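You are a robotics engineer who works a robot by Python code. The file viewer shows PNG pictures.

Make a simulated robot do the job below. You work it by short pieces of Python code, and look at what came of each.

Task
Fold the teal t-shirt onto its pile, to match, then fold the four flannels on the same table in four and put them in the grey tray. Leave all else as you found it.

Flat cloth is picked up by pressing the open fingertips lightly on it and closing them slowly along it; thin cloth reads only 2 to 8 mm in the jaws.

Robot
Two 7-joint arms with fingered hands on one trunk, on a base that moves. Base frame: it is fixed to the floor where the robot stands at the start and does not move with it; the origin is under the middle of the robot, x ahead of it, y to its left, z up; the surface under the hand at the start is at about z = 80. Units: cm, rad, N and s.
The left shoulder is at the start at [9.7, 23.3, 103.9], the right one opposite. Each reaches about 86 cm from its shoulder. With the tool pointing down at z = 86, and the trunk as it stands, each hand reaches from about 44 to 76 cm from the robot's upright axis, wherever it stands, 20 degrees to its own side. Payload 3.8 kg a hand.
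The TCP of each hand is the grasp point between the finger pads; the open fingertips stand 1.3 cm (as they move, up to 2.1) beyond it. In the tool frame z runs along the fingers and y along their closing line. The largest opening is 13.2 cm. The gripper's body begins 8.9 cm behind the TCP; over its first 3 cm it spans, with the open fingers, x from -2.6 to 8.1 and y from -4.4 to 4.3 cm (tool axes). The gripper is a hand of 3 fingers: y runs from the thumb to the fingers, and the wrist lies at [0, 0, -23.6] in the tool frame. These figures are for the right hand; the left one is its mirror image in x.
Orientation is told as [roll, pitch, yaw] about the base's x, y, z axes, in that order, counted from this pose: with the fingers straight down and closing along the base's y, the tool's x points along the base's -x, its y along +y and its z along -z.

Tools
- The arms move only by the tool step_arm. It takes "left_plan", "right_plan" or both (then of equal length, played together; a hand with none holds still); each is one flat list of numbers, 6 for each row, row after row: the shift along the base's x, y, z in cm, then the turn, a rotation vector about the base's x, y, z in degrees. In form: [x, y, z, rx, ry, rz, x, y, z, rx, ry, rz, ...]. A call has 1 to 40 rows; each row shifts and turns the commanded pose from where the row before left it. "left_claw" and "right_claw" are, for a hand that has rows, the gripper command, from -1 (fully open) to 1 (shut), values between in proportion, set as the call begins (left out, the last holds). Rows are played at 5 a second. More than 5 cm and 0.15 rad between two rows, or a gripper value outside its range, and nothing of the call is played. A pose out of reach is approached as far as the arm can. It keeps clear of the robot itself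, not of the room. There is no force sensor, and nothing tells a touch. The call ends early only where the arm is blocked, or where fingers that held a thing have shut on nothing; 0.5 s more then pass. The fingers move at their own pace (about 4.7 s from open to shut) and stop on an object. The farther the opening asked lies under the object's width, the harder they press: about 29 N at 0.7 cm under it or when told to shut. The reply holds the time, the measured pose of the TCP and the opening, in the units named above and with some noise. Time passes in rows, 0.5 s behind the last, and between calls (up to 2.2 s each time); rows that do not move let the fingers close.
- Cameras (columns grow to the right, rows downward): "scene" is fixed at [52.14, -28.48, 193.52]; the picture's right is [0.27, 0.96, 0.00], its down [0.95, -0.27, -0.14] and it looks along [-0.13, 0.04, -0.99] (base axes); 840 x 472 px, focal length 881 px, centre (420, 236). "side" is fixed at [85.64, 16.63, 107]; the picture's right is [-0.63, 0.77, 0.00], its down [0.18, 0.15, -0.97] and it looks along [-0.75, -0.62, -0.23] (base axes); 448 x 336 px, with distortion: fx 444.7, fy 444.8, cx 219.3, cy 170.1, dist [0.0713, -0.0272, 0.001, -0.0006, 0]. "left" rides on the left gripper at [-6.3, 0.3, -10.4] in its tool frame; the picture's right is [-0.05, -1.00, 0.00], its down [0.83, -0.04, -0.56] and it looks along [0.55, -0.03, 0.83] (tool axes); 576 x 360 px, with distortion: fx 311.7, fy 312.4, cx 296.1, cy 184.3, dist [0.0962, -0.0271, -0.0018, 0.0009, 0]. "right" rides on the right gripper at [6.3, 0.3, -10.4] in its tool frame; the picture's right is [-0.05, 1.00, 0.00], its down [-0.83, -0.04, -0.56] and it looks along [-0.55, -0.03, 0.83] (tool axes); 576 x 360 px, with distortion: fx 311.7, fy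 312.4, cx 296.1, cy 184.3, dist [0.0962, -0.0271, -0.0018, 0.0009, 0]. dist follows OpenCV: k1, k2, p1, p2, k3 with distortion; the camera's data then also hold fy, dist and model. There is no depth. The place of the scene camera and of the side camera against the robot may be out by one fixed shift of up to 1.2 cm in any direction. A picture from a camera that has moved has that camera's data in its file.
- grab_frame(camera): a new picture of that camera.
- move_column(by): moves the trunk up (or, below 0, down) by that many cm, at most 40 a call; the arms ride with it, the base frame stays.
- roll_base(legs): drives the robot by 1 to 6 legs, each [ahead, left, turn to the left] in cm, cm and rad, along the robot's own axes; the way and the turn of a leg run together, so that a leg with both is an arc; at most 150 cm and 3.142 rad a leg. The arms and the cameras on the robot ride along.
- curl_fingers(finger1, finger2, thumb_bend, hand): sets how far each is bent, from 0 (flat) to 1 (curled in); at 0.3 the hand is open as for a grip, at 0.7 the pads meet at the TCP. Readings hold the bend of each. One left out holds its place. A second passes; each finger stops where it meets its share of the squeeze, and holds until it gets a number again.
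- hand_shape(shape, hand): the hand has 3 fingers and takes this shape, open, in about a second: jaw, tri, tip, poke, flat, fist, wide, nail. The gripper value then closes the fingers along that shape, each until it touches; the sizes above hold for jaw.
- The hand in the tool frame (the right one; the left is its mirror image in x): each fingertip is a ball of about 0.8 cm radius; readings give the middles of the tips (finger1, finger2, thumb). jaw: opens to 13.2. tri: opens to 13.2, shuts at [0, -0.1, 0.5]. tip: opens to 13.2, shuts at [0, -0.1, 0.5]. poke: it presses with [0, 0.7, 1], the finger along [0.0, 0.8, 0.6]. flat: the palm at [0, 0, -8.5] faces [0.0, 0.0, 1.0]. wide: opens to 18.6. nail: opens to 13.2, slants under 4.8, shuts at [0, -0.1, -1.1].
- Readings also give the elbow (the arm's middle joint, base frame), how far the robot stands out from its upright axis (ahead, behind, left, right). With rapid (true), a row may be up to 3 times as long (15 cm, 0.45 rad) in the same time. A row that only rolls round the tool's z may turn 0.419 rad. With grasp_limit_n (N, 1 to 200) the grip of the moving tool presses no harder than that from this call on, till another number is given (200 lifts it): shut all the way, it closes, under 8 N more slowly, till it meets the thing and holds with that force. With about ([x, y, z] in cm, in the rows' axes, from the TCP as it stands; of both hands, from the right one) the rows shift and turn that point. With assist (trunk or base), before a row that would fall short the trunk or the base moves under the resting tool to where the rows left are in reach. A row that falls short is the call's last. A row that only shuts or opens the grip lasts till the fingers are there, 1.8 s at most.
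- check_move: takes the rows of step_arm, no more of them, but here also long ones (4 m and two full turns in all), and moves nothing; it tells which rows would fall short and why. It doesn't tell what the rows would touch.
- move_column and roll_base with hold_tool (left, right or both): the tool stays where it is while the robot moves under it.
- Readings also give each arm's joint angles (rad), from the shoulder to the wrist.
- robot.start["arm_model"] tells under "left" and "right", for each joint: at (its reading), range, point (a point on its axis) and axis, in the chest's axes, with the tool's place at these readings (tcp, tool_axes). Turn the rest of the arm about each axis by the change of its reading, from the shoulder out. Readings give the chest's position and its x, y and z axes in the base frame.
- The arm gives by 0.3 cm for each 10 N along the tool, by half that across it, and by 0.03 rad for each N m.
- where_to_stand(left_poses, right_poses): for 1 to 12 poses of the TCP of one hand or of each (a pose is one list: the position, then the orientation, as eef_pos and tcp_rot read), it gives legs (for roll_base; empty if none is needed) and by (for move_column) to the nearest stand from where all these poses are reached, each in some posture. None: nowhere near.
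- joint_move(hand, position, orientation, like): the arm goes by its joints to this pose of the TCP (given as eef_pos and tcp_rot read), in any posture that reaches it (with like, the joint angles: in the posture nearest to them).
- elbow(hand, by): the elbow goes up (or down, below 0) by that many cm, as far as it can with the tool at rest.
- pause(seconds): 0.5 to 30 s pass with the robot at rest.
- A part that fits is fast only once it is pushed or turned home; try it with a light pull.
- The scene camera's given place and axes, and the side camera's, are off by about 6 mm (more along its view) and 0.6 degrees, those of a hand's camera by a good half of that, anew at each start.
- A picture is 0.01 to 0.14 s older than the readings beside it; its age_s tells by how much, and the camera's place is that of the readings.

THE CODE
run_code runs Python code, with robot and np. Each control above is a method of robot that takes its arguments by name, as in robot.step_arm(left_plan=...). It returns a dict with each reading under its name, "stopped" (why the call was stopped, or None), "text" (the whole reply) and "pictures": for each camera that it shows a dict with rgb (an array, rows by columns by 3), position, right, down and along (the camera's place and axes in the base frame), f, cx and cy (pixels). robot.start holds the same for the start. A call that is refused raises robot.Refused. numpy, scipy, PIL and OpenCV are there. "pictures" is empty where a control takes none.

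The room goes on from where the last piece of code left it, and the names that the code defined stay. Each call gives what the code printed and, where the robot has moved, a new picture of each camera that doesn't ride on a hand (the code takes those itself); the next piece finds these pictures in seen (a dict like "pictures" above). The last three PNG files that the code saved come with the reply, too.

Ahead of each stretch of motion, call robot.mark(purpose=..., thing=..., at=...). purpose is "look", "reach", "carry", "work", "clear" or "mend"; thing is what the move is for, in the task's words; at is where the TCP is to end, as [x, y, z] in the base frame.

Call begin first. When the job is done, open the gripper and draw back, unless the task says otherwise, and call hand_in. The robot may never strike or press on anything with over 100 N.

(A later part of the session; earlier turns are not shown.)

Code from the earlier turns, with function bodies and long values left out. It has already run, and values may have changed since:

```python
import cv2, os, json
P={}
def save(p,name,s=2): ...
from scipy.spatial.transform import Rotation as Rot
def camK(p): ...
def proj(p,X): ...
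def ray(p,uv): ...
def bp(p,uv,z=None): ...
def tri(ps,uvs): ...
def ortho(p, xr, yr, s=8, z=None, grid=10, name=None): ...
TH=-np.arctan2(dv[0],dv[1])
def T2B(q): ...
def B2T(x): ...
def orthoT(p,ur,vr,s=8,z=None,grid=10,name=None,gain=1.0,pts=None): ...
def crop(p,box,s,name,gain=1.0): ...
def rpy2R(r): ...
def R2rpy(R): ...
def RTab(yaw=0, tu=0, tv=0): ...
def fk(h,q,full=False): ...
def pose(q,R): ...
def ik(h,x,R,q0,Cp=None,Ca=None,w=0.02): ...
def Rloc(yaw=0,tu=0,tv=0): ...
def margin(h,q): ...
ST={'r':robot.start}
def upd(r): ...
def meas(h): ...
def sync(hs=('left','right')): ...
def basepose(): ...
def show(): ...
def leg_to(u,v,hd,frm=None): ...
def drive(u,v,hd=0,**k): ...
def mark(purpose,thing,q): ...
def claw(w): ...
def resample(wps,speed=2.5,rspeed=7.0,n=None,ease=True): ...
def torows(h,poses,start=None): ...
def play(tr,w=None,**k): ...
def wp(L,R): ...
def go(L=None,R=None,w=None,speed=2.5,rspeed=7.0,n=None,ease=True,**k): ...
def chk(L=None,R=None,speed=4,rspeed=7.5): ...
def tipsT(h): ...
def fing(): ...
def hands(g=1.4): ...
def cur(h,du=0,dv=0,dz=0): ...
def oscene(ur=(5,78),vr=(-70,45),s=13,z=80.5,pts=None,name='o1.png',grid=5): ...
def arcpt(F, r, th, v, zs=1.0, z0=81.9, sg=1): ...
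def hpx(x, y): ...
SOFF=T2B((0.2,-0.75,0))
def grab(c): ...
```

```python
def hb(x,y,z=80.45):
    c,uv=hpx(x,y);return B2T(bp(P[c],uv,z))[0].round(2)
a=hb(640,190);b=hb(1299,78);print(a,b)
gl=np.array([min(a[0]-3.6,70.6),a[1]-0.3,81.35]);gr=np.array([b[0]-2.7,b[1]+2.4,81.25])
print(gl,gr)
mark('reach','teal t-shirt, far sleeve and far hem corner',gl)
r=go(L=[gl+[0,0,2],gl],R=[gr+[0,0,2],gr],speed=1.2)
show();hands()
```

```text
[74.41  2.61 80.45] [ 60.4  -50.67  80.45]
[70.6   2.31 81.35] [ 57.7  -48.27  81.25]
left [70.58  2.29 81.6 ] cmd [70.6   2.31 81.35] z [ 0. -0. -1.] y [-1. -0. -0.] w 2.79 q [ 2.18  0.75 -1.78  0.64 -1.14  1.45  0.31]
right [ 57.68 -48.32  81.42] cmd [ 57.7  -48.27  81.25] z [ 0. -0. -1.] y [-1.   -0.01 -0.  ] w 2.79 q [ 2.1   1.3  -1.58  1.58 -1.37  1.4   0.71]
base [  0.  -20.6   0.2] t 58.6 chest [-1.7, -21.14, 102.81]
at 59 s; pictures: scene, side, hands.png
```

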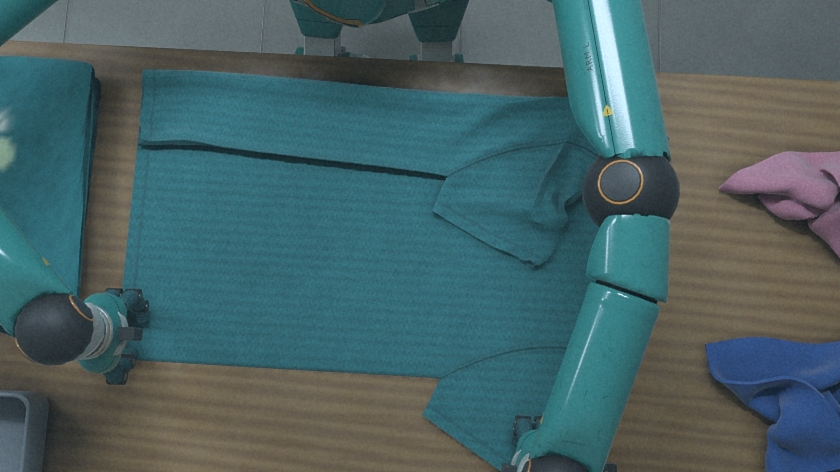

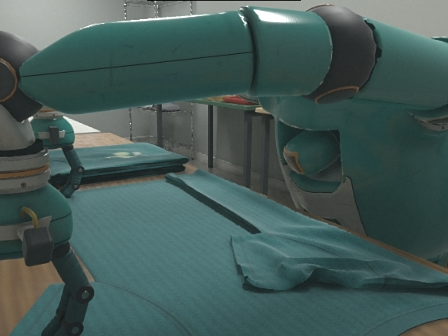

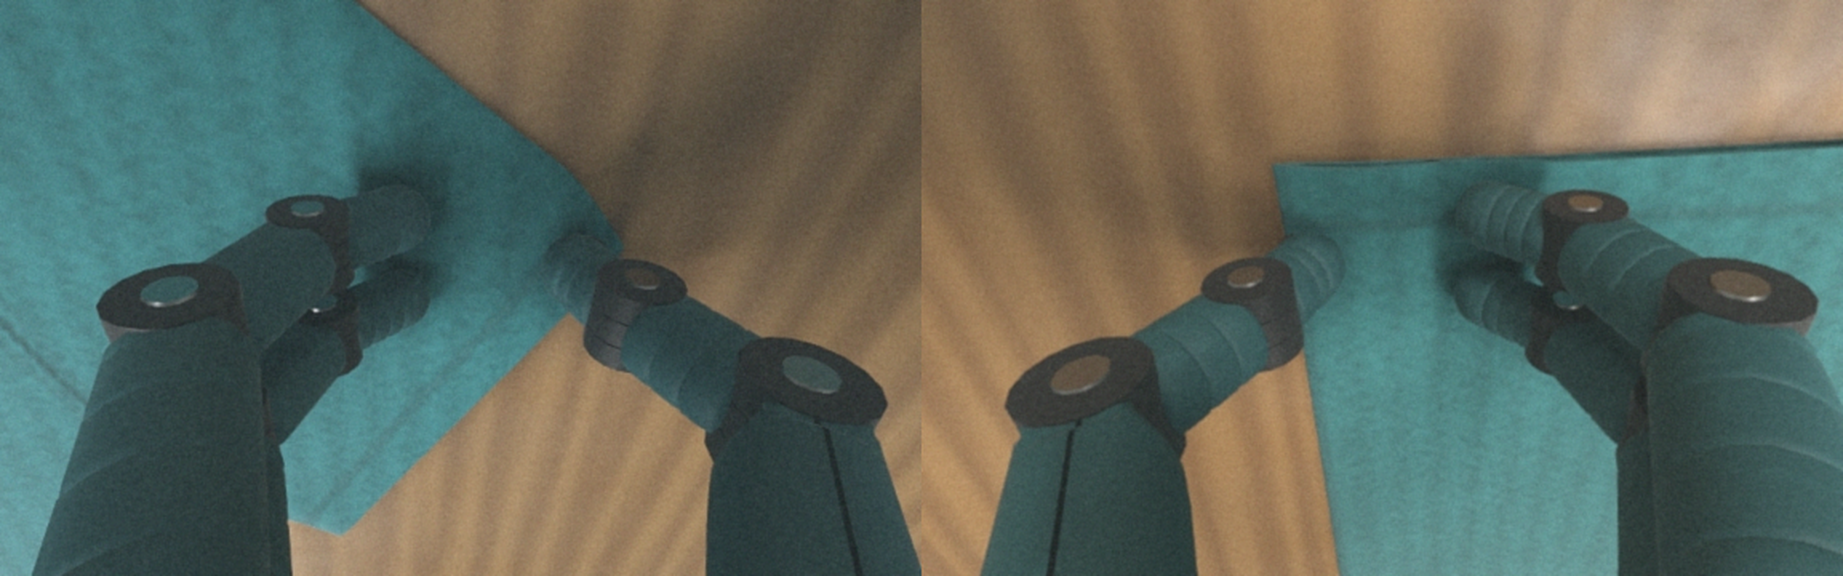

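```python
r=go(L=[cur('left',du=-1.2)],R=[cur('right',du=-1.2)],n=5,ease=False,w=0)
show();fing();hands();os.replace('hands.png','h0.png')
mark('work','teal t-shirt: fold far side in',(67,2.3,88))
r=go(L=[cur('left',du=-.2,dz=2),cur('left',du=-1.5,dz=6.5)],R=[cur('right',du=-.2,dz=1.5),cur('right',du=-1.2,dz=3.7)],speed=1.6)
show();fing();hands()
```

```text
left [69.41  2.26 81.7 ] cmd [69.4   2.31 81.35] z [ 0.01 -0.   -1.  ] y [-1. -0. -0.] w 0.0 q [ 2.2   0.82 -1.79  0.79 -1.15  1.42  0.39]
right [ 56.52 -48.24  81.54] cmd [ 56.5  -48.27  81.25] z [ 0. -0. -1.] y [-1.   -0.01 -0.  ] w 0.0 q [ 2.1   1.33 -1.57  1.64 -1.38  1.4   0.74]
base [  0.  -20.6   0.2] t 60.1 chest [-1.73, -21.13, 102.81]
left [[-1.19, 0.74, 0.48], [1.2, 0.7, 0.64], [0.03, -0.62, 0.51]] [0.7, 0.7, 0.7]
right [[1.19, 0.72, 0.58], [-1.18, 0.89, 0.59], [0.03, -0.9, 0.59]] [0.7, 0.69, 0.7]
left [67.93  2.32 87.83] cmd [67.9   2.31 87.85] z [ 0.  0. -1.] y [-1. -0. -0.] w 0.0 q [ 2.3   0.89 -1.77  0.89 -1.15  1.51  0.43]
right [ 55.32 -48.26  84.9 ] cmd [ 55.3  -48.27  84.95] z [ 0. -0. -1.] y [-1.   -0.01 -0.  ] w 0.0 q [ 2.15  1.38 -1.54  1.69 -1.35  1.47  0.76]
base [  0.  -20.6   0.2] t 63.0 chest [-1.63, -21.16, 102.82]
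left [[-1.14, 0.17, 0.47], [1.24, 0.53, 0.49], [0.04, -0.36, 0.29]] [0.73, 0.71, 0.7]
right [[1.19, 0.62, 0.43], [-1.19, 0.6, 0.52], [0.0, -0.53, 0.4]] [0.71, 0.71, 0.7]
at 63 s; pictures: scene, side, h0.png, hands.png
```

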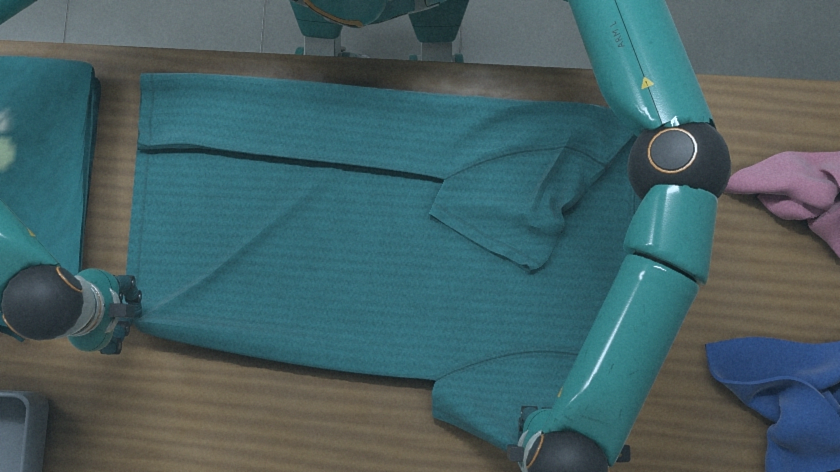

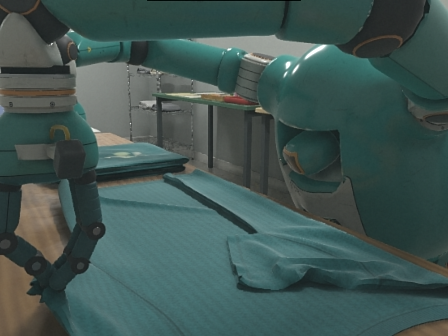

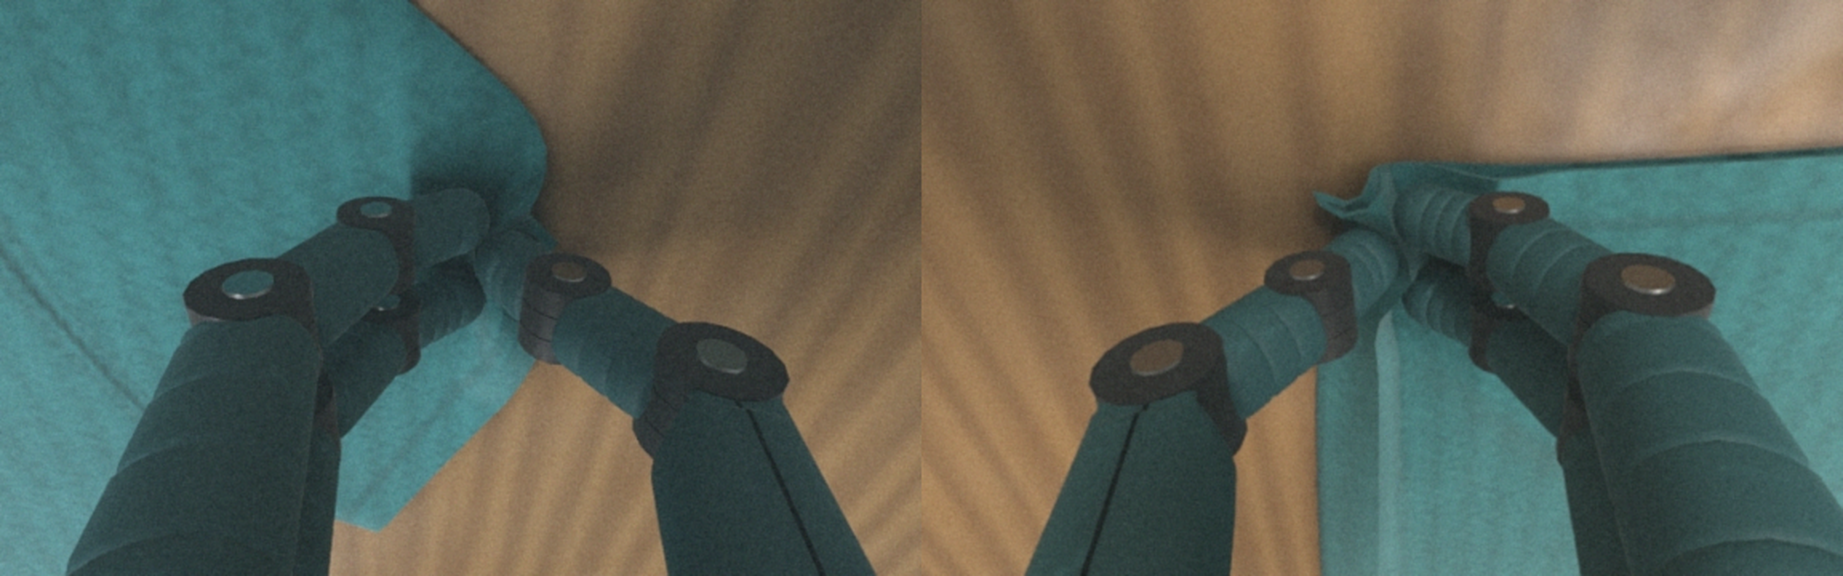

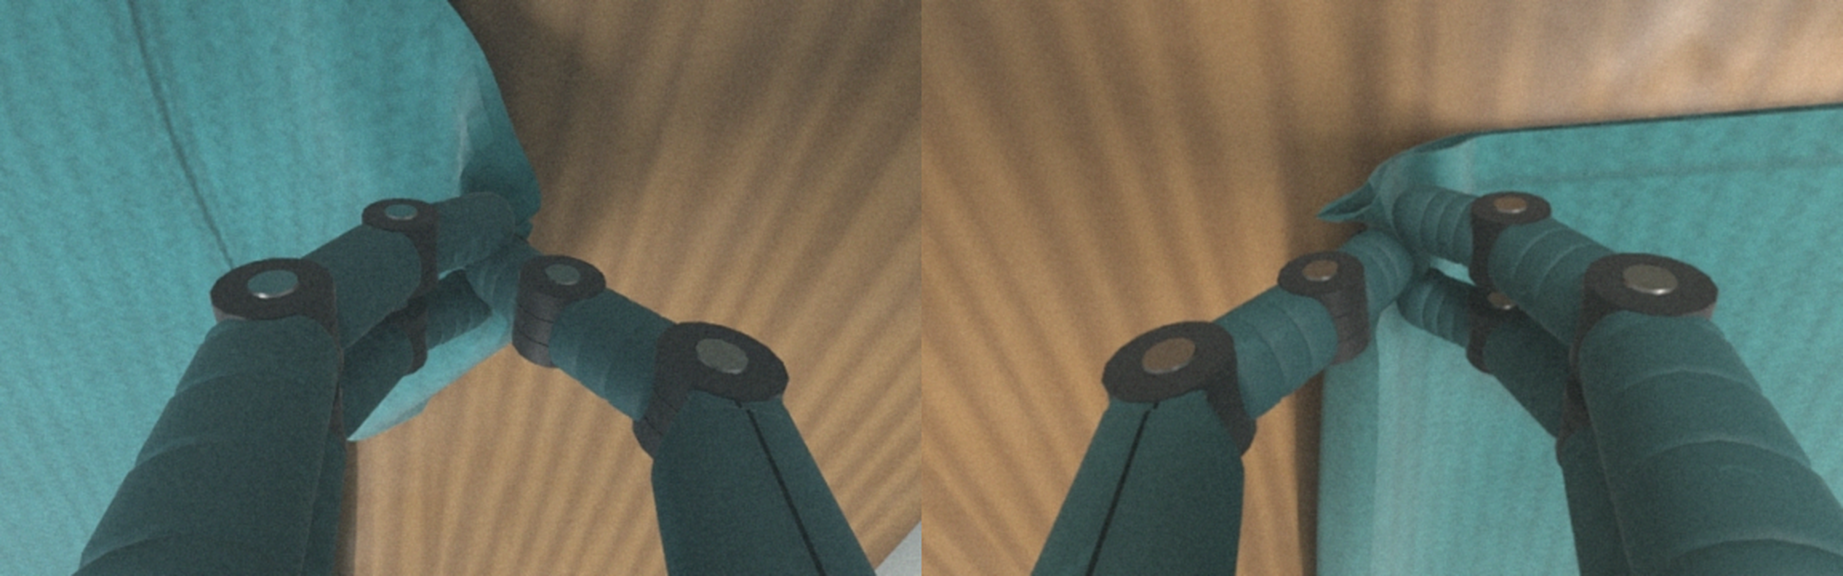

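```python
Ls=[(arcpt(50.2,18.2,th,2.2,zs=.97,sg=-1),RTab(90,t)) for th,t in ((42,6),(66,12),(90,18))]
Rs=[(np.array(p),RTab(90,t)) for p,t in (((53.6,-48.4,86.2),6),((51.6,-48.4,87.1),12),((49.3,-48.4,87.5),18))]
mark('work','teal t-shirt: fold far side in',(33,2.2,85))
r=go(L=Ls,R=Rs,speed=2.0)
b=basepose()
r=drive(b[0]-19,b[1],0,hold_tool='both')
Ls=[(arcpt(50.2,17.8,th,2.2,zs=.97,sg=-1),RTab(90,t)) for th,t in ((115,24),(140,30),(166,35))]
Rs=[(np.array(p),RTab(90,t)) for p,t in (((47,-48.4,87.0),25),((45,-48.4,85.8),33),((43.3,-48.4,84.0),40))]
c=chk(L=Ls,R=Rs)
if c['text'].startswith('every row'):
    r=go(L=Ls,R=Rs,speed=1.8)
show();hands();oscene()
```

```text
every row is in reach
left fingertips at the last pose, as now bent (base frame): [[32.7, -7.5, 86.4], [31.4, -9.5, 85.4], [32.1, -8.5, 86.0]]
right fingertips at the last pose, as now bent (base frame): [[25.0, -60.8, 83.3], [25.7, -58.5, 83.3], [26.2, -59.9, 84.1]]
left [32.87  2.25 86.07] cmd [32.93  2.2  86.08] z [ 0.57 -0.   -0.82] y [-0.82 -0.   -0.57] w 0.0 q [ 2.28  1.55 -1.72  2.36 -2.05  1.17  1.46]
right [ 43.23 -48.36  84.03] cmd [ 43.3 -48.4  84. ] z [ 0.64  0.   -0.77] y [-0.77  0.   -0.64] w 0.0 q [ 2.    1.51 -1.54  2.02 -2.13  0.99  1.22]
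base [-19.4 -20.5   0.1] t 75.3 chest [-20.29, -14.9, 102.73]
at 75 s; pictures: scene, side, hands.png, o1.png
```

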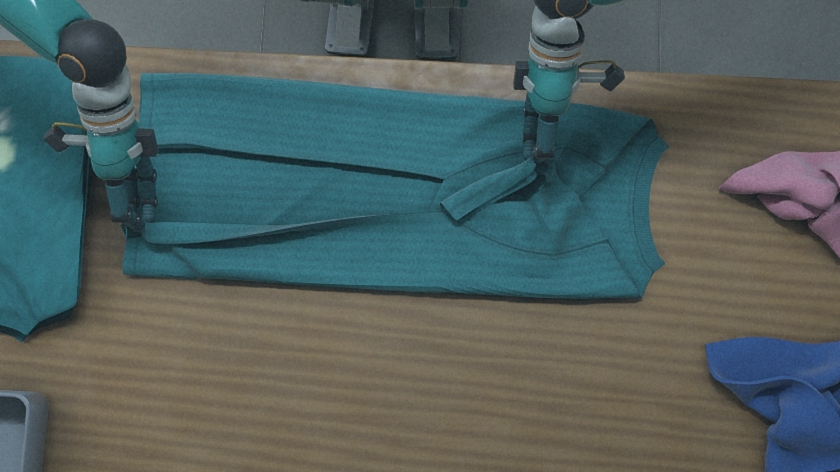

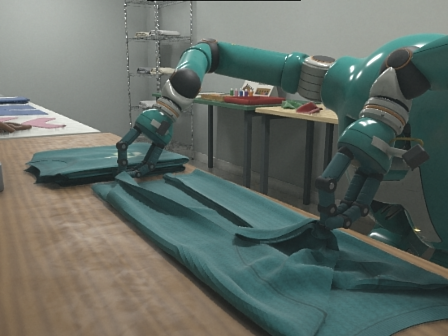

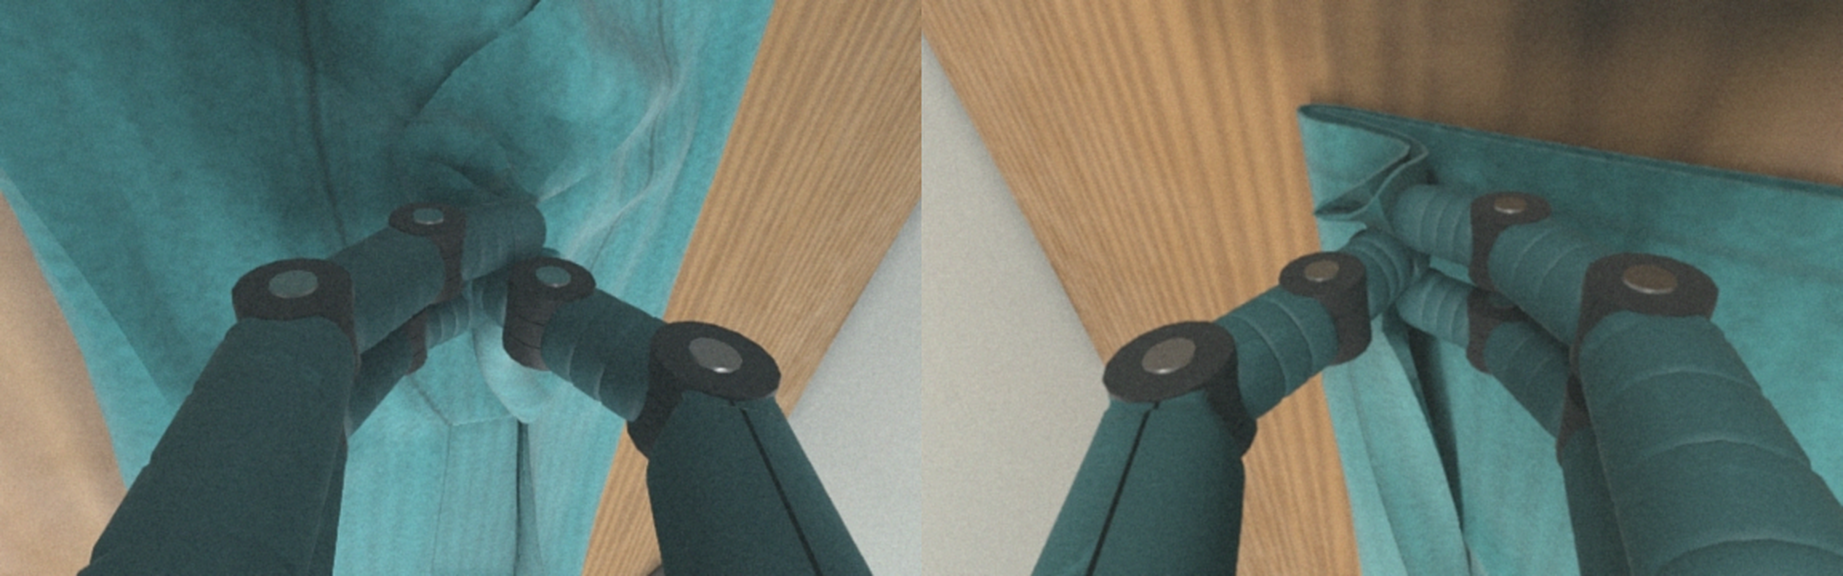

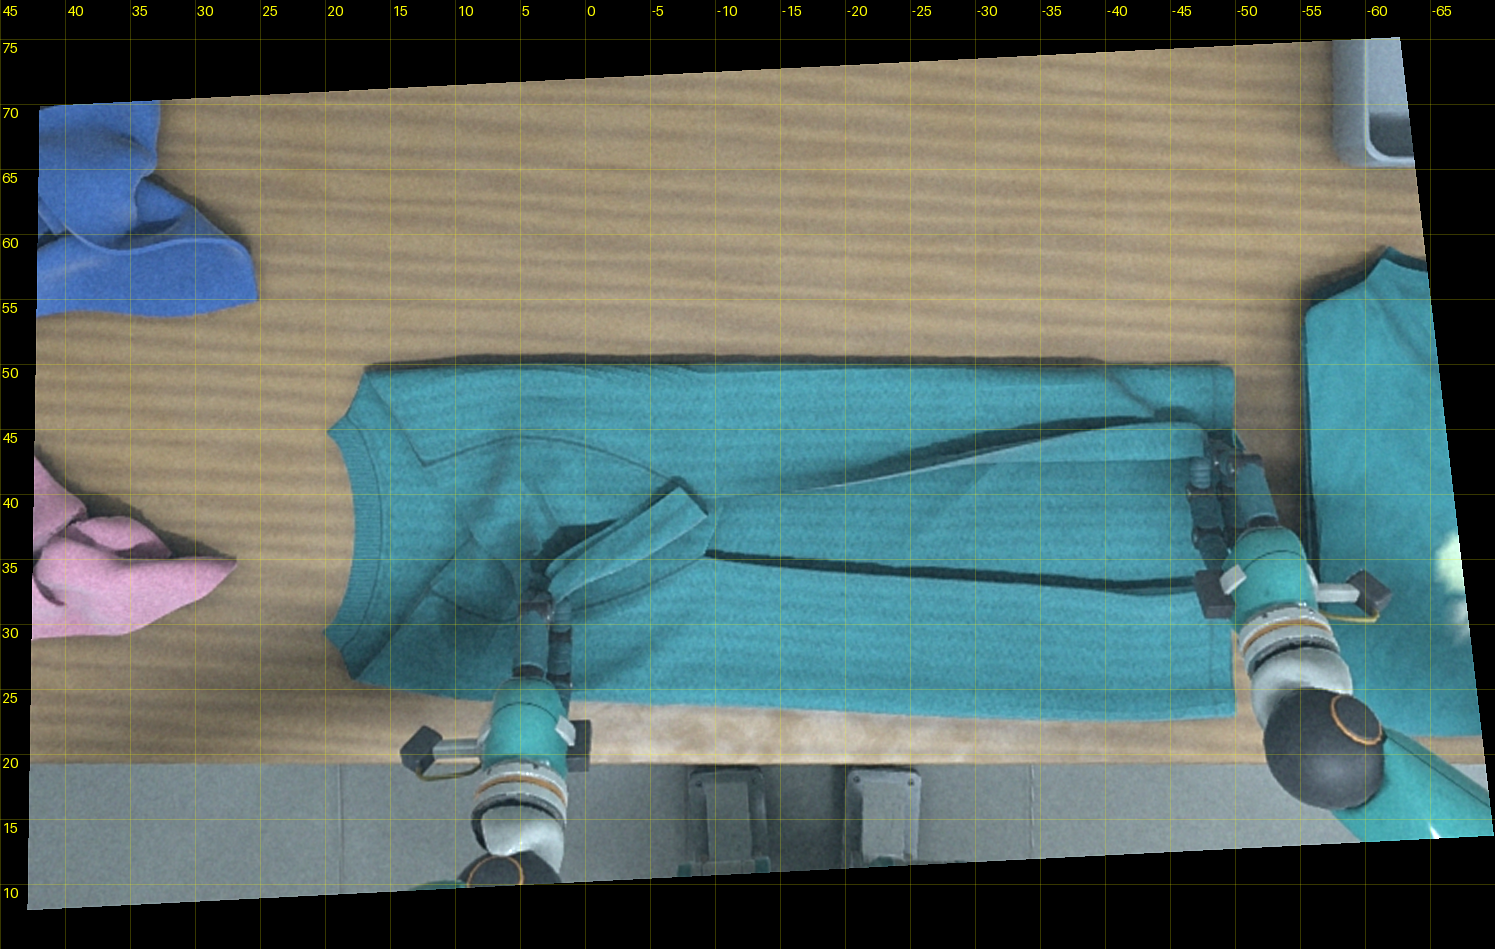

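```python
mark('clear','teal t-shirt',(32,2.2,85.5))
r=go(L=[(cur('left',du=-.6,dz=-.5),RTab(90,25))],R=[(cur('right',du=-1.0,dz=0),RTab(90,28))],n=6,w=3.0)
show();hands()
crop(grab('side'),(80,140,400,330),5,'c2.png',1.6)
```

```text
left [32.27  2.22 85.55] cmd [32.33  2.2  85.58] z [ 0.42 -0.   -0.91] y [-0.91 -0.   -0.42] w 3.03 q [ 2.34  1.51 -1.75  2.25 -1.8   1.18  1.31]
right [ 42.17 -48.35  83.98] cmd [ 42.3 -48.4  84. ] z [ 0.47 -0.   -0.88] y [-0.88 -0.   -0.47] w 3.18 q [ 2.08  1.46 -1.56  1.89 -1.82  1.09  1.01]
base [-19.4 -20.5   0.1] t 76.9 chest [-20.3, -14.91, 102.86]
at 77 s; pictures: scene, side, hands.png, c2.png
```

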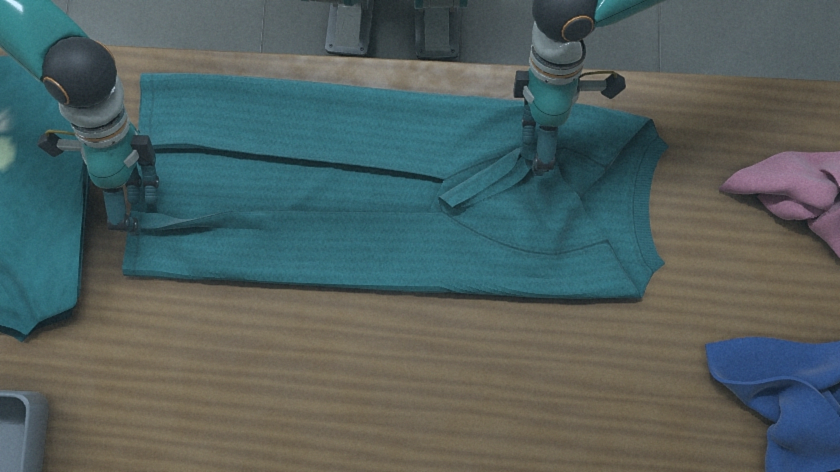

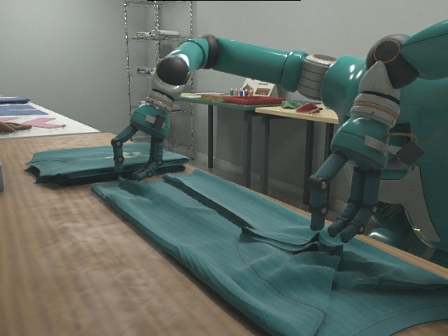

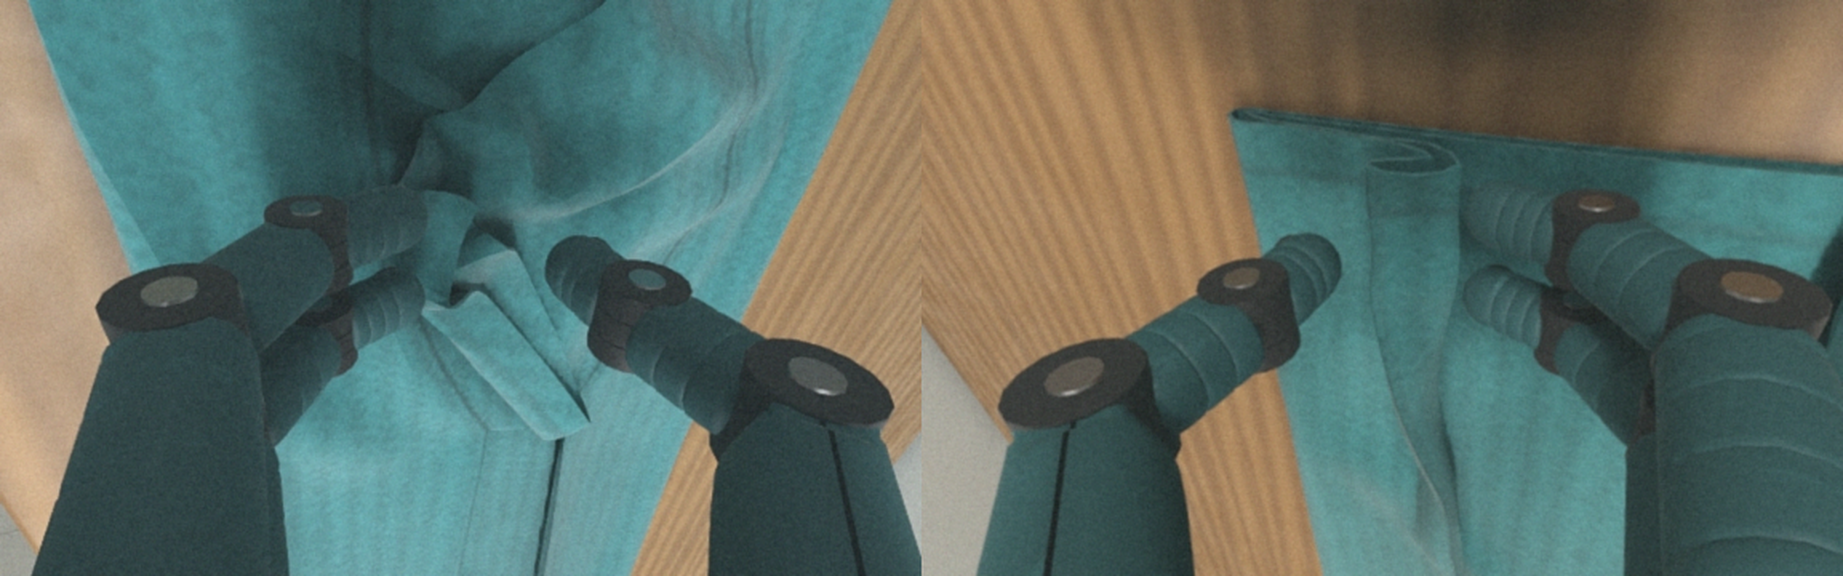

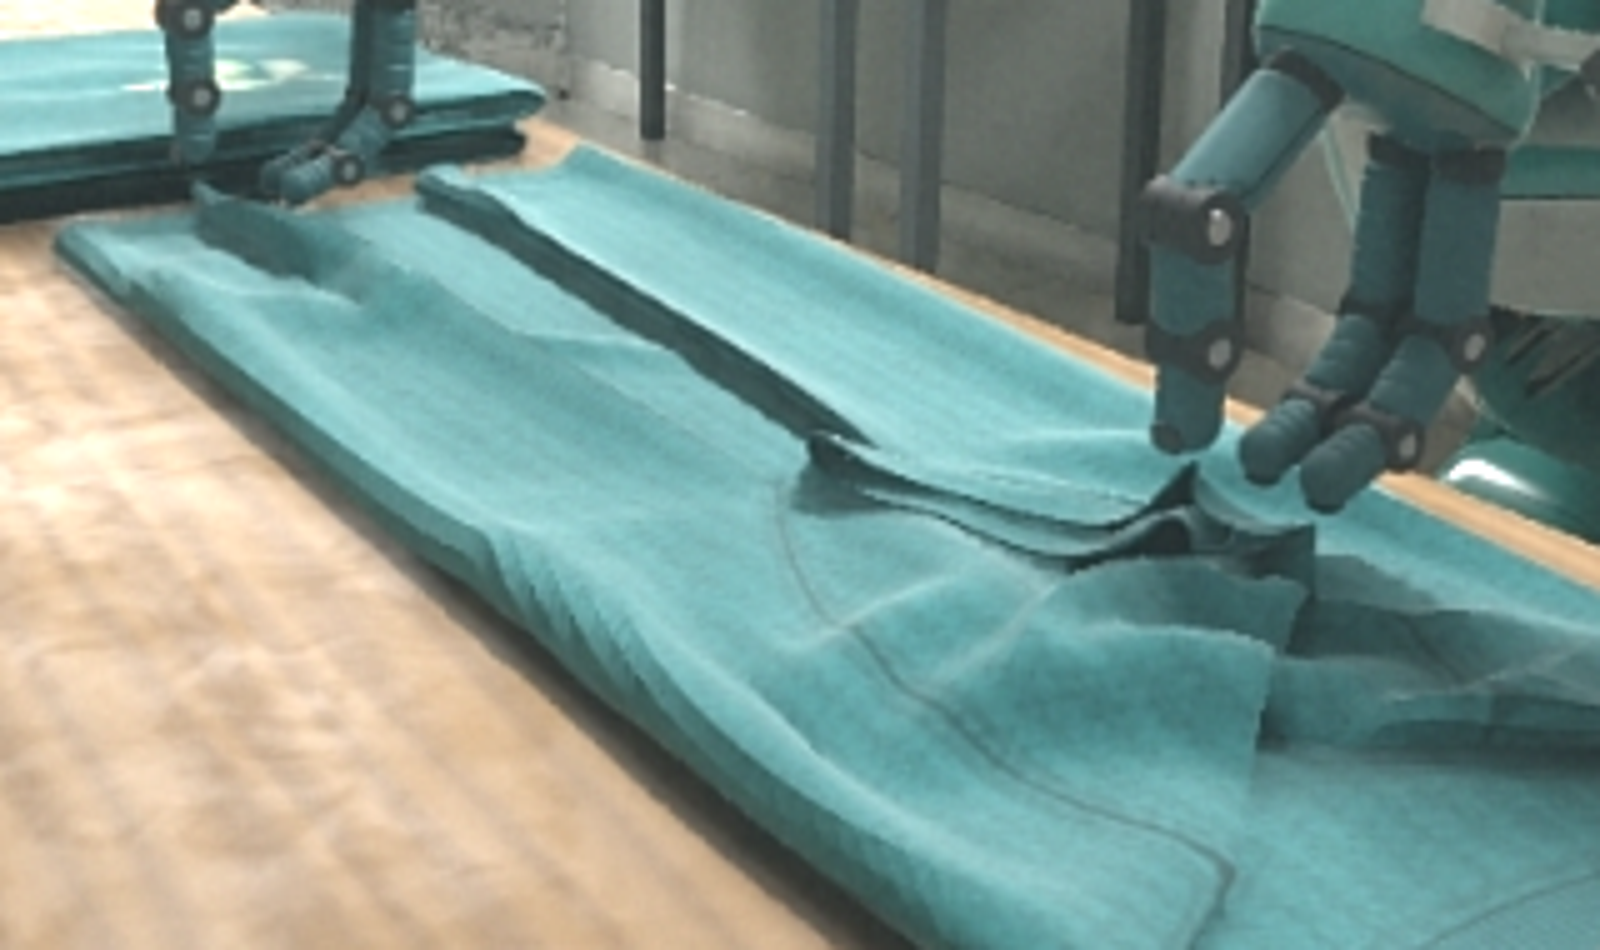

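```python
mark('clear','teal t-shirt',(34,-48.4,87))
r=go(L=[((32.3,2.2,86.3),RTab(90,15)),((32.5,1,88),RTab(88,8)),((34,-3,89.5),RTab(80,3)),((36,-8,90),RTab(68))],
     R=[((43.4,-48.2,83.7),RTab(90,-8)),((41,-48.2,83.4),RTab(90,-14)),((36.8,-48.2,83.5),RTab(90,-14)),((33,-48.2,87),RTab(100,-5))],speed=1.8,w=3.8)
r=upd(robot.move_column(by=14));sync()
show();print(r['chest axes'],r['trunk travel left (down, up)'],r['stands out']);hands();oscene()
```

```text
left [ 36.07  -8.02 103.71] cmd [ 36.07  -8.02 103.71] z [-0. -0. -1.] y [-0.93  0.37  0.  ] w 3.84 q [ 1.84  0.79 -1.35  1.26 -1.38  1.62  0.48]
right [ 33.05 -48.14 100.77] cmd [ 33.05 -48.14 100.77] z [-0.09  0.   -1.  ] y [-0.98 -0.18  0.09] w 3.9 q [ 1.59  1.1  -1.17  1.4  -1.43  1.72  0.49]
base [-19.4 -20.5   0.1] t 82.5 chest [-25.52, -13.14, 117.27]
[[0.9313, -0.313, -0.1862], [0.3186, 0.9479, 0.0], [0.1765, -0.0593, 0.9825]] [-46.8, 1.3] [62.0, 28.0, 40.0, 50.0]
at 82 s; pictures: scene, side, hands.png, o1.png
```

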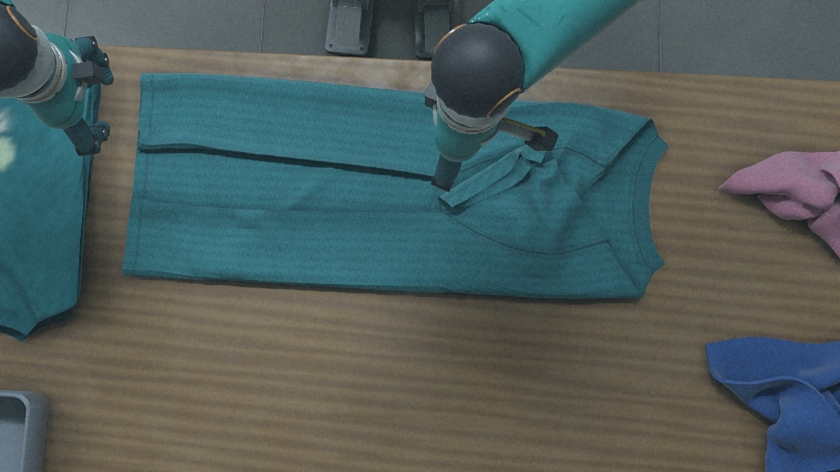

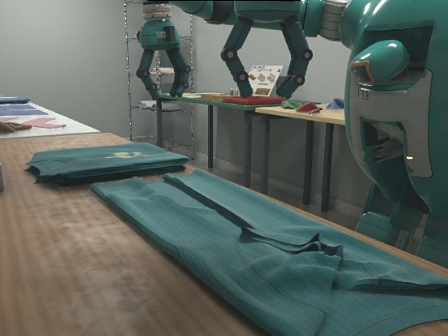

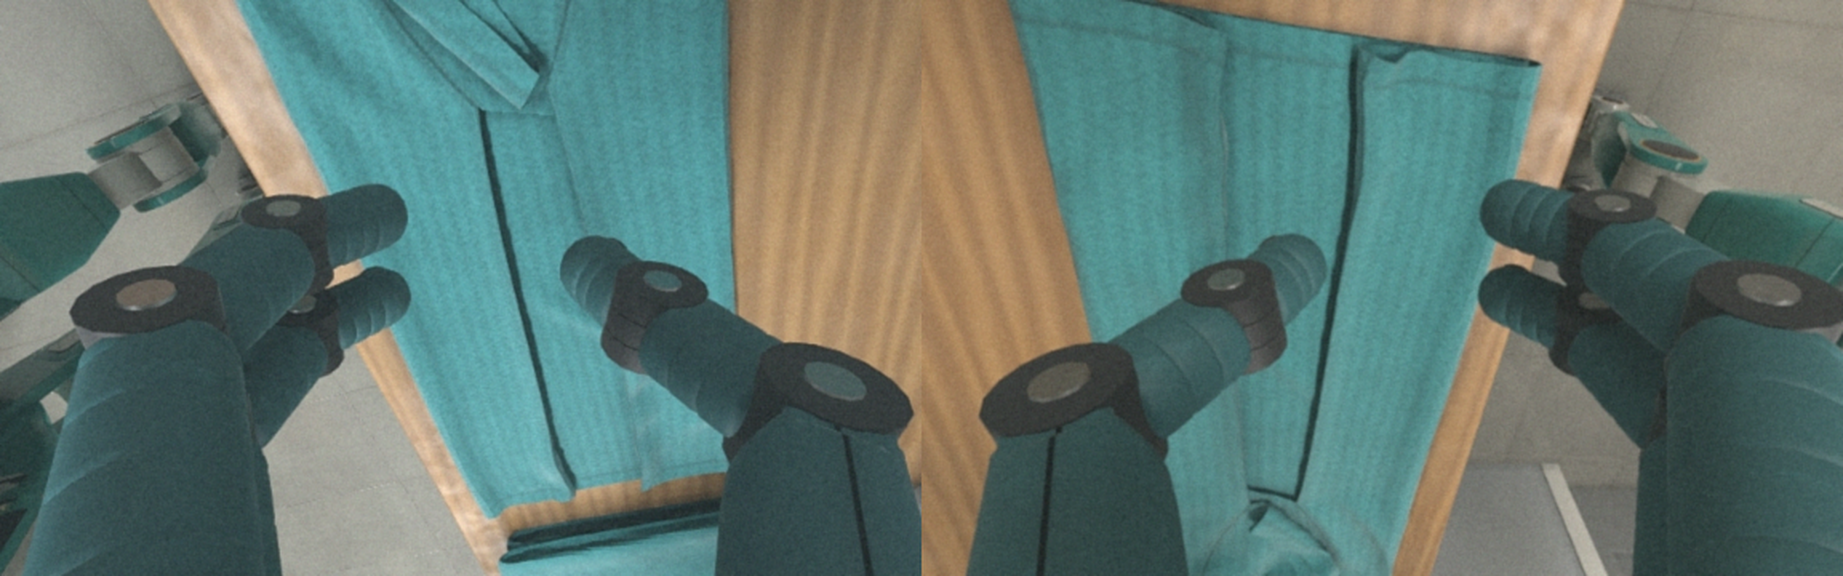

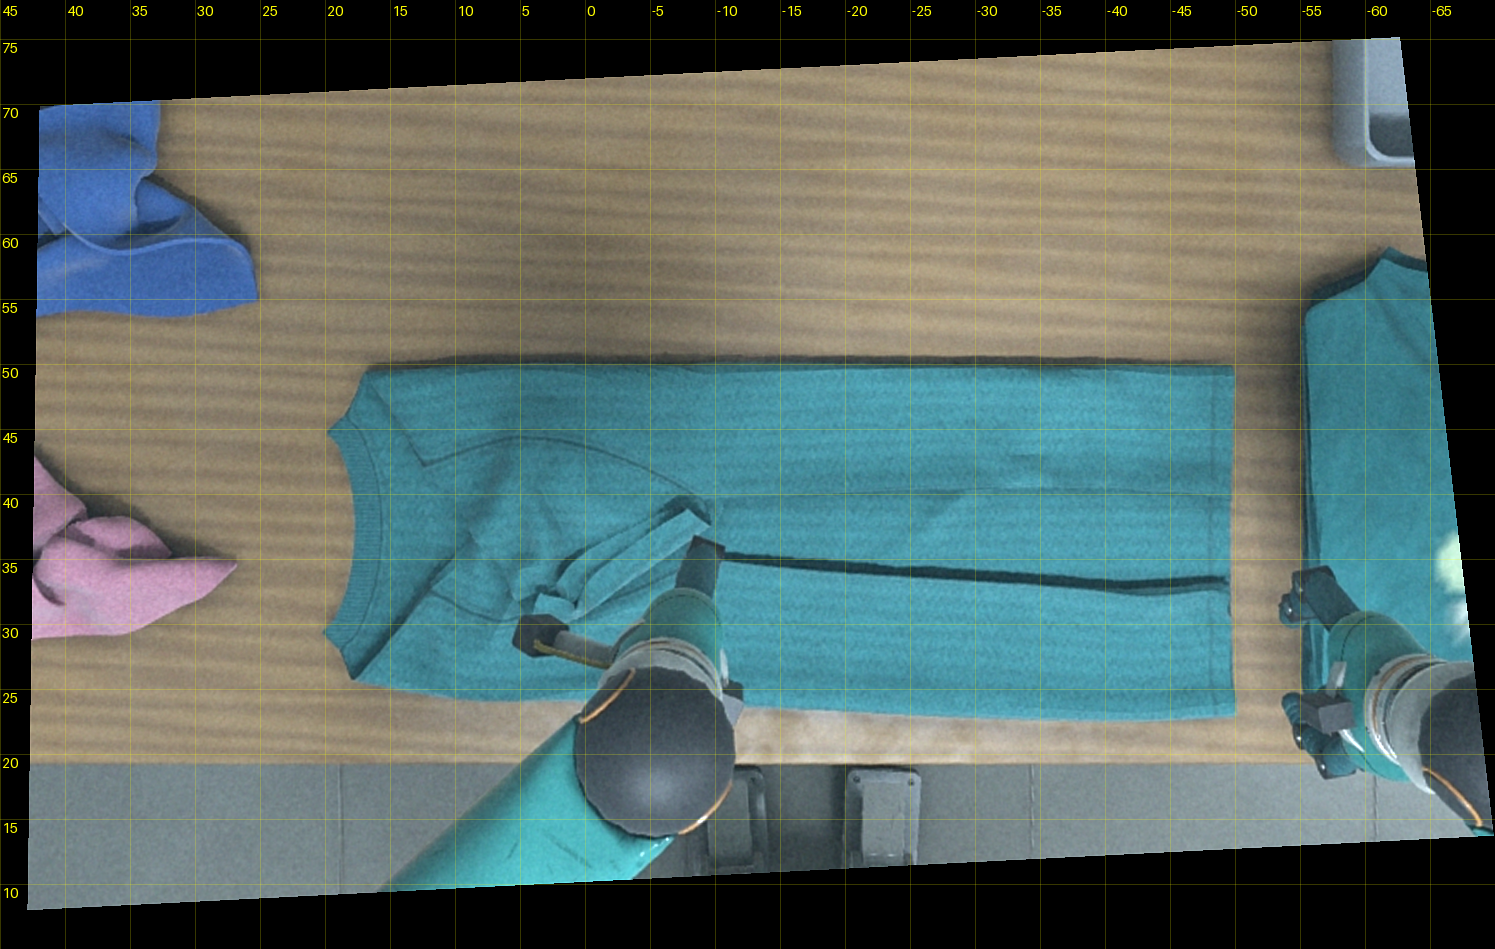

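```python
def chest_for(b):
    r=ST['r'];x,y,a=r['robot x, y, heading']
    Rz=lambda t:Rot.from_euler('z',t).as_matrix()
    c=Rz(-a)@(np.array(r['chest position'])-[x,y,0]);A=Rz(-a)@np.array(r['chest axes']).T
    t=TH+np.radians(b[2])
    return T2B([b[0],b[1],0])+Rz(t)@c,Rz(t)@A
def reach(b,h,poses,q=None,pr=True):
    Cp,Ca=chest_for(b);q=np.array(ST['r'][h+'_joint angles']) if q is None else q
    out=[]
    for p,R in poses:
        q,e=ik(h,T2B(p),R,q,Cp,Ca)
        x,_,pts,_=fk(h,q,True);el=B2T(Cp+Ca@pts[3])
        out.append((e,q))
        if pr: print(h[0],np.round(p,0),'err %.2f'%e,'marg %.2f'%margin(h,q),q.round(2),'elbow',el.round(0))
    return out
RL=lambda tv=0:RTab(0,0,tv); RR=lambda tv=0:RTab(180,0,tv)
for b1,b2 in (((-8,-40,0),(-8,-4,0)),((-7,-34,-18),(-7,2,-18))):
    print(b1,b2)
    reach(b1,'left',[((46,-48,81.5),RL()),((46,-31,101),RL(-10))]);reach(b1,'right',[((26.5,-48,81.5),RR()),((26.5,-31,101),RR(-10))])
    reach(b2,'left',[((46,5,101),RL(-10)),((46,12,85),RL(-35)),((46,16,81.5),RL())]);reach(b2,'right',[((27.5,5,101),RR(-10)),((28,12,85),RR(-35)),((28,16,81.5),RR())])
```

```text
(-8, -40, 0) (-8, -4, 0)
l [ 46. -48.  82.] err 0.00 marg 0.47 [ 1.65  0.07 -1.5   0.64 -1.52  1.32 -0.67] elbow [ 26. -27. 112.]
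l [ 46 -31 101] err 0.00 marg 0.50 [ 1.7   0.82 -1.22  1.39 -1.39  1.51 -0.64] elbow [ 26.  -5. 122.]
r [ 26. -48.  82.] err 0.00 marg 0.45 [ 1.56  0.78 -1.63  2.06 -1.81  1.23  0.08] elbow [ 26. -76. 116.]
r [ 26. -31. 101.] err 0.00 marg 0.35 [ 2.    0.3  -1.36  1.57 -1.33  1.66  0.1 ] elbow [ 27. -57. 126.]
l [ 46   5 101] err 0.00 marg 0.50 [ 1.71  0.82 -1.23  1.39 -1.38  1.5  -0.64] elbow [ 26.  31. 122.]
l [46 12 85] err 0.00 marg 0.91 [ 1.19  0.97 -1.09  1.33 -1.2   1.1  -1.17] elbow [ 20.  39. 110.]
l [46. 16. 82.] err 0.00 marg 0.70 [ 1.4   0.85 -1.37  1.35 -1.66  1.31 -0.77] elbow [ 24.  35. 113.]
r [ 28.   5. 101.] err 0.00 marg 0.21 [ 1.89  0.27 -1.23  1.53 -1.45  1.79  0.09] elbow [ 27. -21. 123.]
r [28 12 85] err 2.15 marg 0.03 [ 1.81 -0.37 -1.57  0.64 -1.59  1.81 -0.22] elbow [ 18.  -5. 113.]
r [28. 16. 82.] err 0.00 marg 0.32 [ 1.64 -0.08 -1.44  1.1  -1.72  1.38 -0.05] elbow [ 24. -13. 111.]
(-7, -34, -18) (-7, 2, -18)
l [ 46. -48.  82.] err 0.00 marg 0.71 [ 1.58  0.43 -1.49  1.06 -1.58  1.29 -0.3 ] elbow [ 35. -22. 113.]
l [ 46 -31 101] err 0.00 marg 0.60 [ 1.66  1.19 -1.28  1.73 -1.35  1.4  -0.35] elbow [ 33.   0. 124.]
r [ 26. -48.  82.] err 0.00 marg 0.61 [ 1.54  0.63 -1.56  1.91 -1.79  1.29 -0.26] elbow [ 17. -75. 114.]
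r [ 26. -31. 101.] err 0.00 marg 0.32 [ 2.02  0.17 -1.3   1.55 -1.38  1.68 -0.09] elbow [ 21. -56. 125.]
l [ 46   5 101] err 0.00 marg 0.58 [ 1.63  1.18 -1.23  1.73 -1.37  1.43 -0.35] elbow [ 33.  36. 123.]
l [46 12 85] err 0.00 marg 0.77 [ 1.01  1.38 -1.13  1.74 -1.18  0.78 -0.94] elbow [ 27.  46. 115.]
l [46. 16. 82.] err 0.00 marg 0.77 [ 1.27  1.21 -1.35  1.73 -1.68  1.24 -0.44] elbow [ 31.  40. 115.]
r [ 28.   5. 101.] err 0.00 marg 0.23 [ 1.94  0.13 -1.22  1.51 -1.48  1.78 -0.11] elbow [ 21. -20. 123.]
r [28 12 85] err 3.41 marg 0.03 [ 1.88 -0.37 -1.57  0.94 -1.62  1.74 -0.22] elbow [ 17.  -6. 115.]
r [28. 16. 82.] err 0.00 marg 0.18 [ 1.67 -0.22 -1.46  1.11 -1.73  1.38 -0.21] elbow [ 19. -12. 111.]
at 82 s; pictures: none, as the robot has not moved
```

```python
mark('reach','teal t-shirt, hem',(45.6,-48,85))
r=drive(-4.5,-34,0)
show()
Ls=[((47,-39,96),RTab(25)),((45.6,-47.8,85.5),RL(5))]
Rs=[((31,-51,95),RTab(150)),((27,-48,85.5),RR(5))]
c=chk(L=Ls,R=Rs)
if c['text'].startswith('every row'):
    r=go(L=Ls,R=Rs,speed=2.8,w=4.0)
    show();hands()
```

```text
left [ 50.77 -21.73 103.86] cmd [ 50.77 -21.73 103.86] z [-0. -0. -1.] y [-0.93  0.38  0.  ] w 3.84 q [ 1.84  0.8  -1.35  1.26 -1.38  1.62  0.48]
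right [ 47.41 -61.84 100.9 ] cmd [ 47.41 -61.84 100.9 ] z [-0.09  0.   -1.  ] y [-0.98 -0.17  0.09] w 3.9 q [ 1.59  1.1  -1.17  1.4  -1.43  1.72  0.49]
base [ -5.2 -34.   -0. ] t 84.6 chest [-15.98, -30.48, 117.29]
every row is in reach
left fingertips at the last pose, as now bent (base frame): [[29.8, -57.6, 85.3], [27.5, -56.9, 85.3], [26.9, -62.4, 84.9]]
right fingertips at the last pose, as now bent (base frame): [[10.5, -57.0, 84.9], [8.2, -56.2, 84.9], [11.1, -51.4, 85.4]]
left [ 45.46 -47.81  85.51] cmd [ 45.6 -47.8  85.5] z [-0.    0.09 -1.  ] y [-0.    1.    0.09] w 3.99 q [ 1.76 -0.15 -1.46  0.43 -1.54  1.46 -0.63]
right [ 26.85 -47.97  85.54] cmd [ 27.  -48.   85.5] z [ 0.    0.09 -1.  ] y [-0.   -1.   -0.09] w 4.05 q [ 1.27  1.06 -1.28  2.3  -1.84  1.38 -0.05]
base [ -5.2 -34.1  -0. ] t 88.0 chest [-16.08, -30.41, 117.34]
at 88 s; pictures: scene, side, hands.png
```

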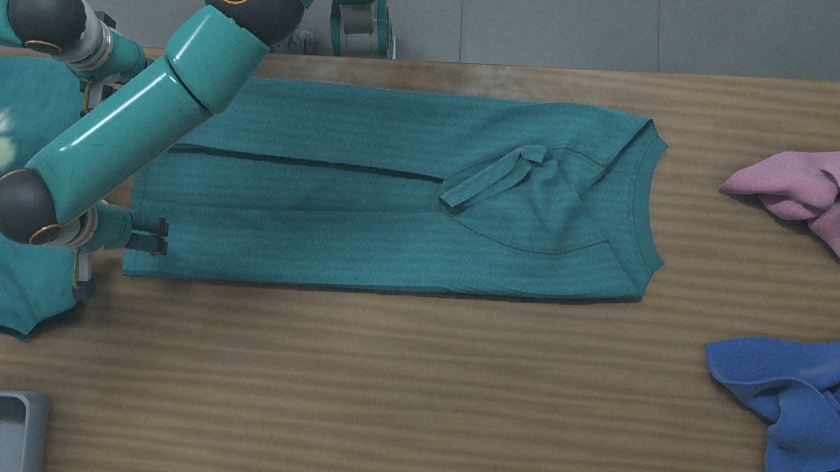

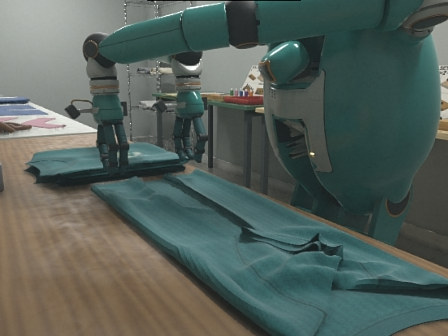

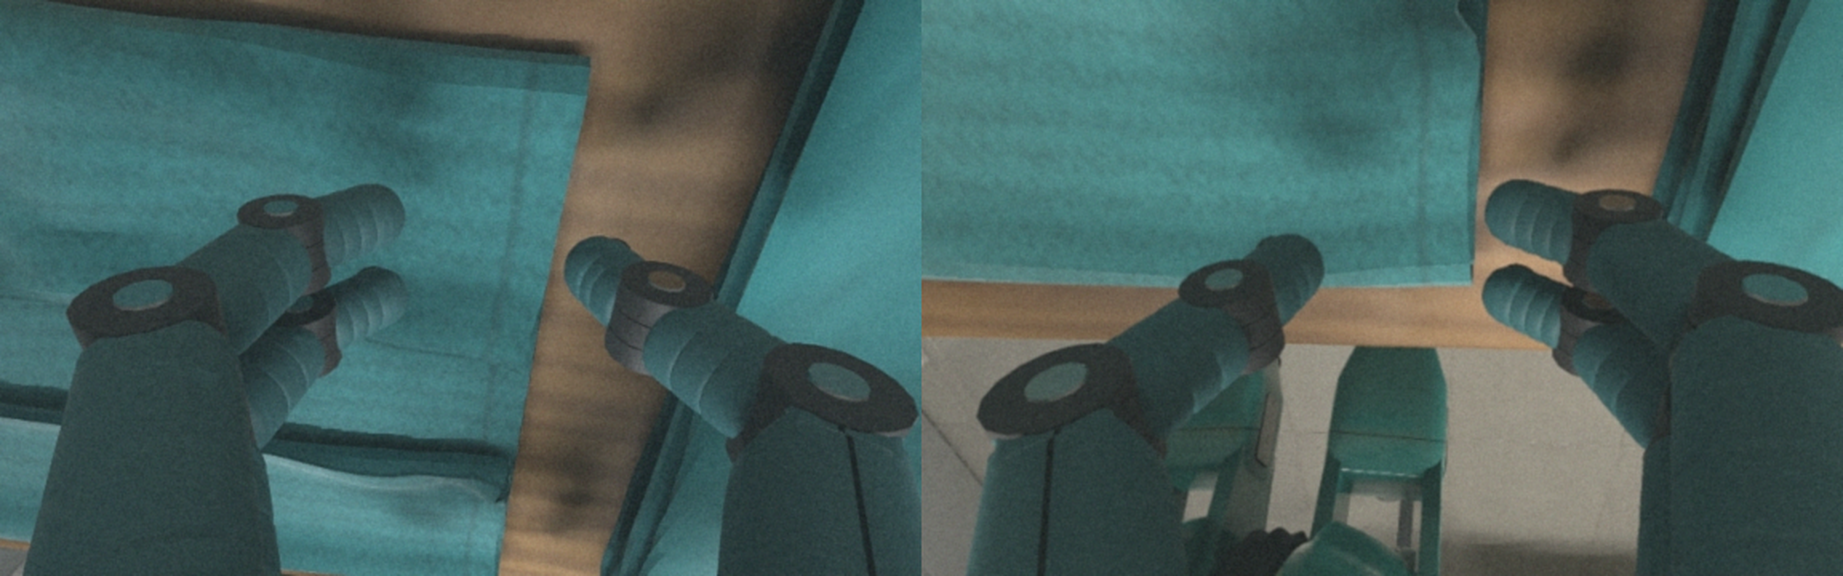

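```python
a=hb(568,180,80.6);a2=hb(590,57,80.8);b=hb(1480,130,80.5);b2=hb(1472,283,80.8);print(a,a2,b,b2)
gl=np.array([45.4,a[1]+2.25,81.35]);gr=np.array([27,b[1]+2.25,81.25])
c=chk(L=[gl],R=[gr])
if c['text'].startswith('every row'):
    r=go(L=[gl+[0,0,2],gl],R=[gr+[0,0,2],gr],speed=1.1)
    show();hands()
```

```text
[ 46.16 -50.2   80.6 ] [ 49.59 -50.18  80.8 ] [ 28.73 -50.11  80.5 ] [ 23.54 -50.05  80.8 ]
every row is in reach
left fingertips at the last pose, as now bent (base frame): [[29.6, -57.6, 81.1], [27.3, -56.8, 81.1], [26.6, -62.6, 80.7]]
right fingertips at the last pose, as now bent (base frame): [[10.5, -56.9, 80.6], [8.2, -56.2, 80.6], [11.1, -51.2, 81.2]]
left [ 45.29 -47.86  81.66] cmd [ 45.4  -47.95  81.35] z [ 0.01  0.08 -1.  ] y [0.   1.   0.08] w 4.02 q [ 1.7  -0.31 -1.45  0.13 -1.57  1.4  -0.78]
right [ 26.91 -47.85  81.36] cmd [ 27.   -47.86  81.25] z [ 0.    0.08 -1.  ] y [-0.   -1.   -0.08] w 4.05 q [ 1.2   1.01 -1.34  2.24 -1.95  1.34 -0.07]
base [ -5.2 -34.1  -0. ] t 90.1 chest [-16.14, -30.37, 117.37]
at 90 s; pictures: scene, side, hands.png
```

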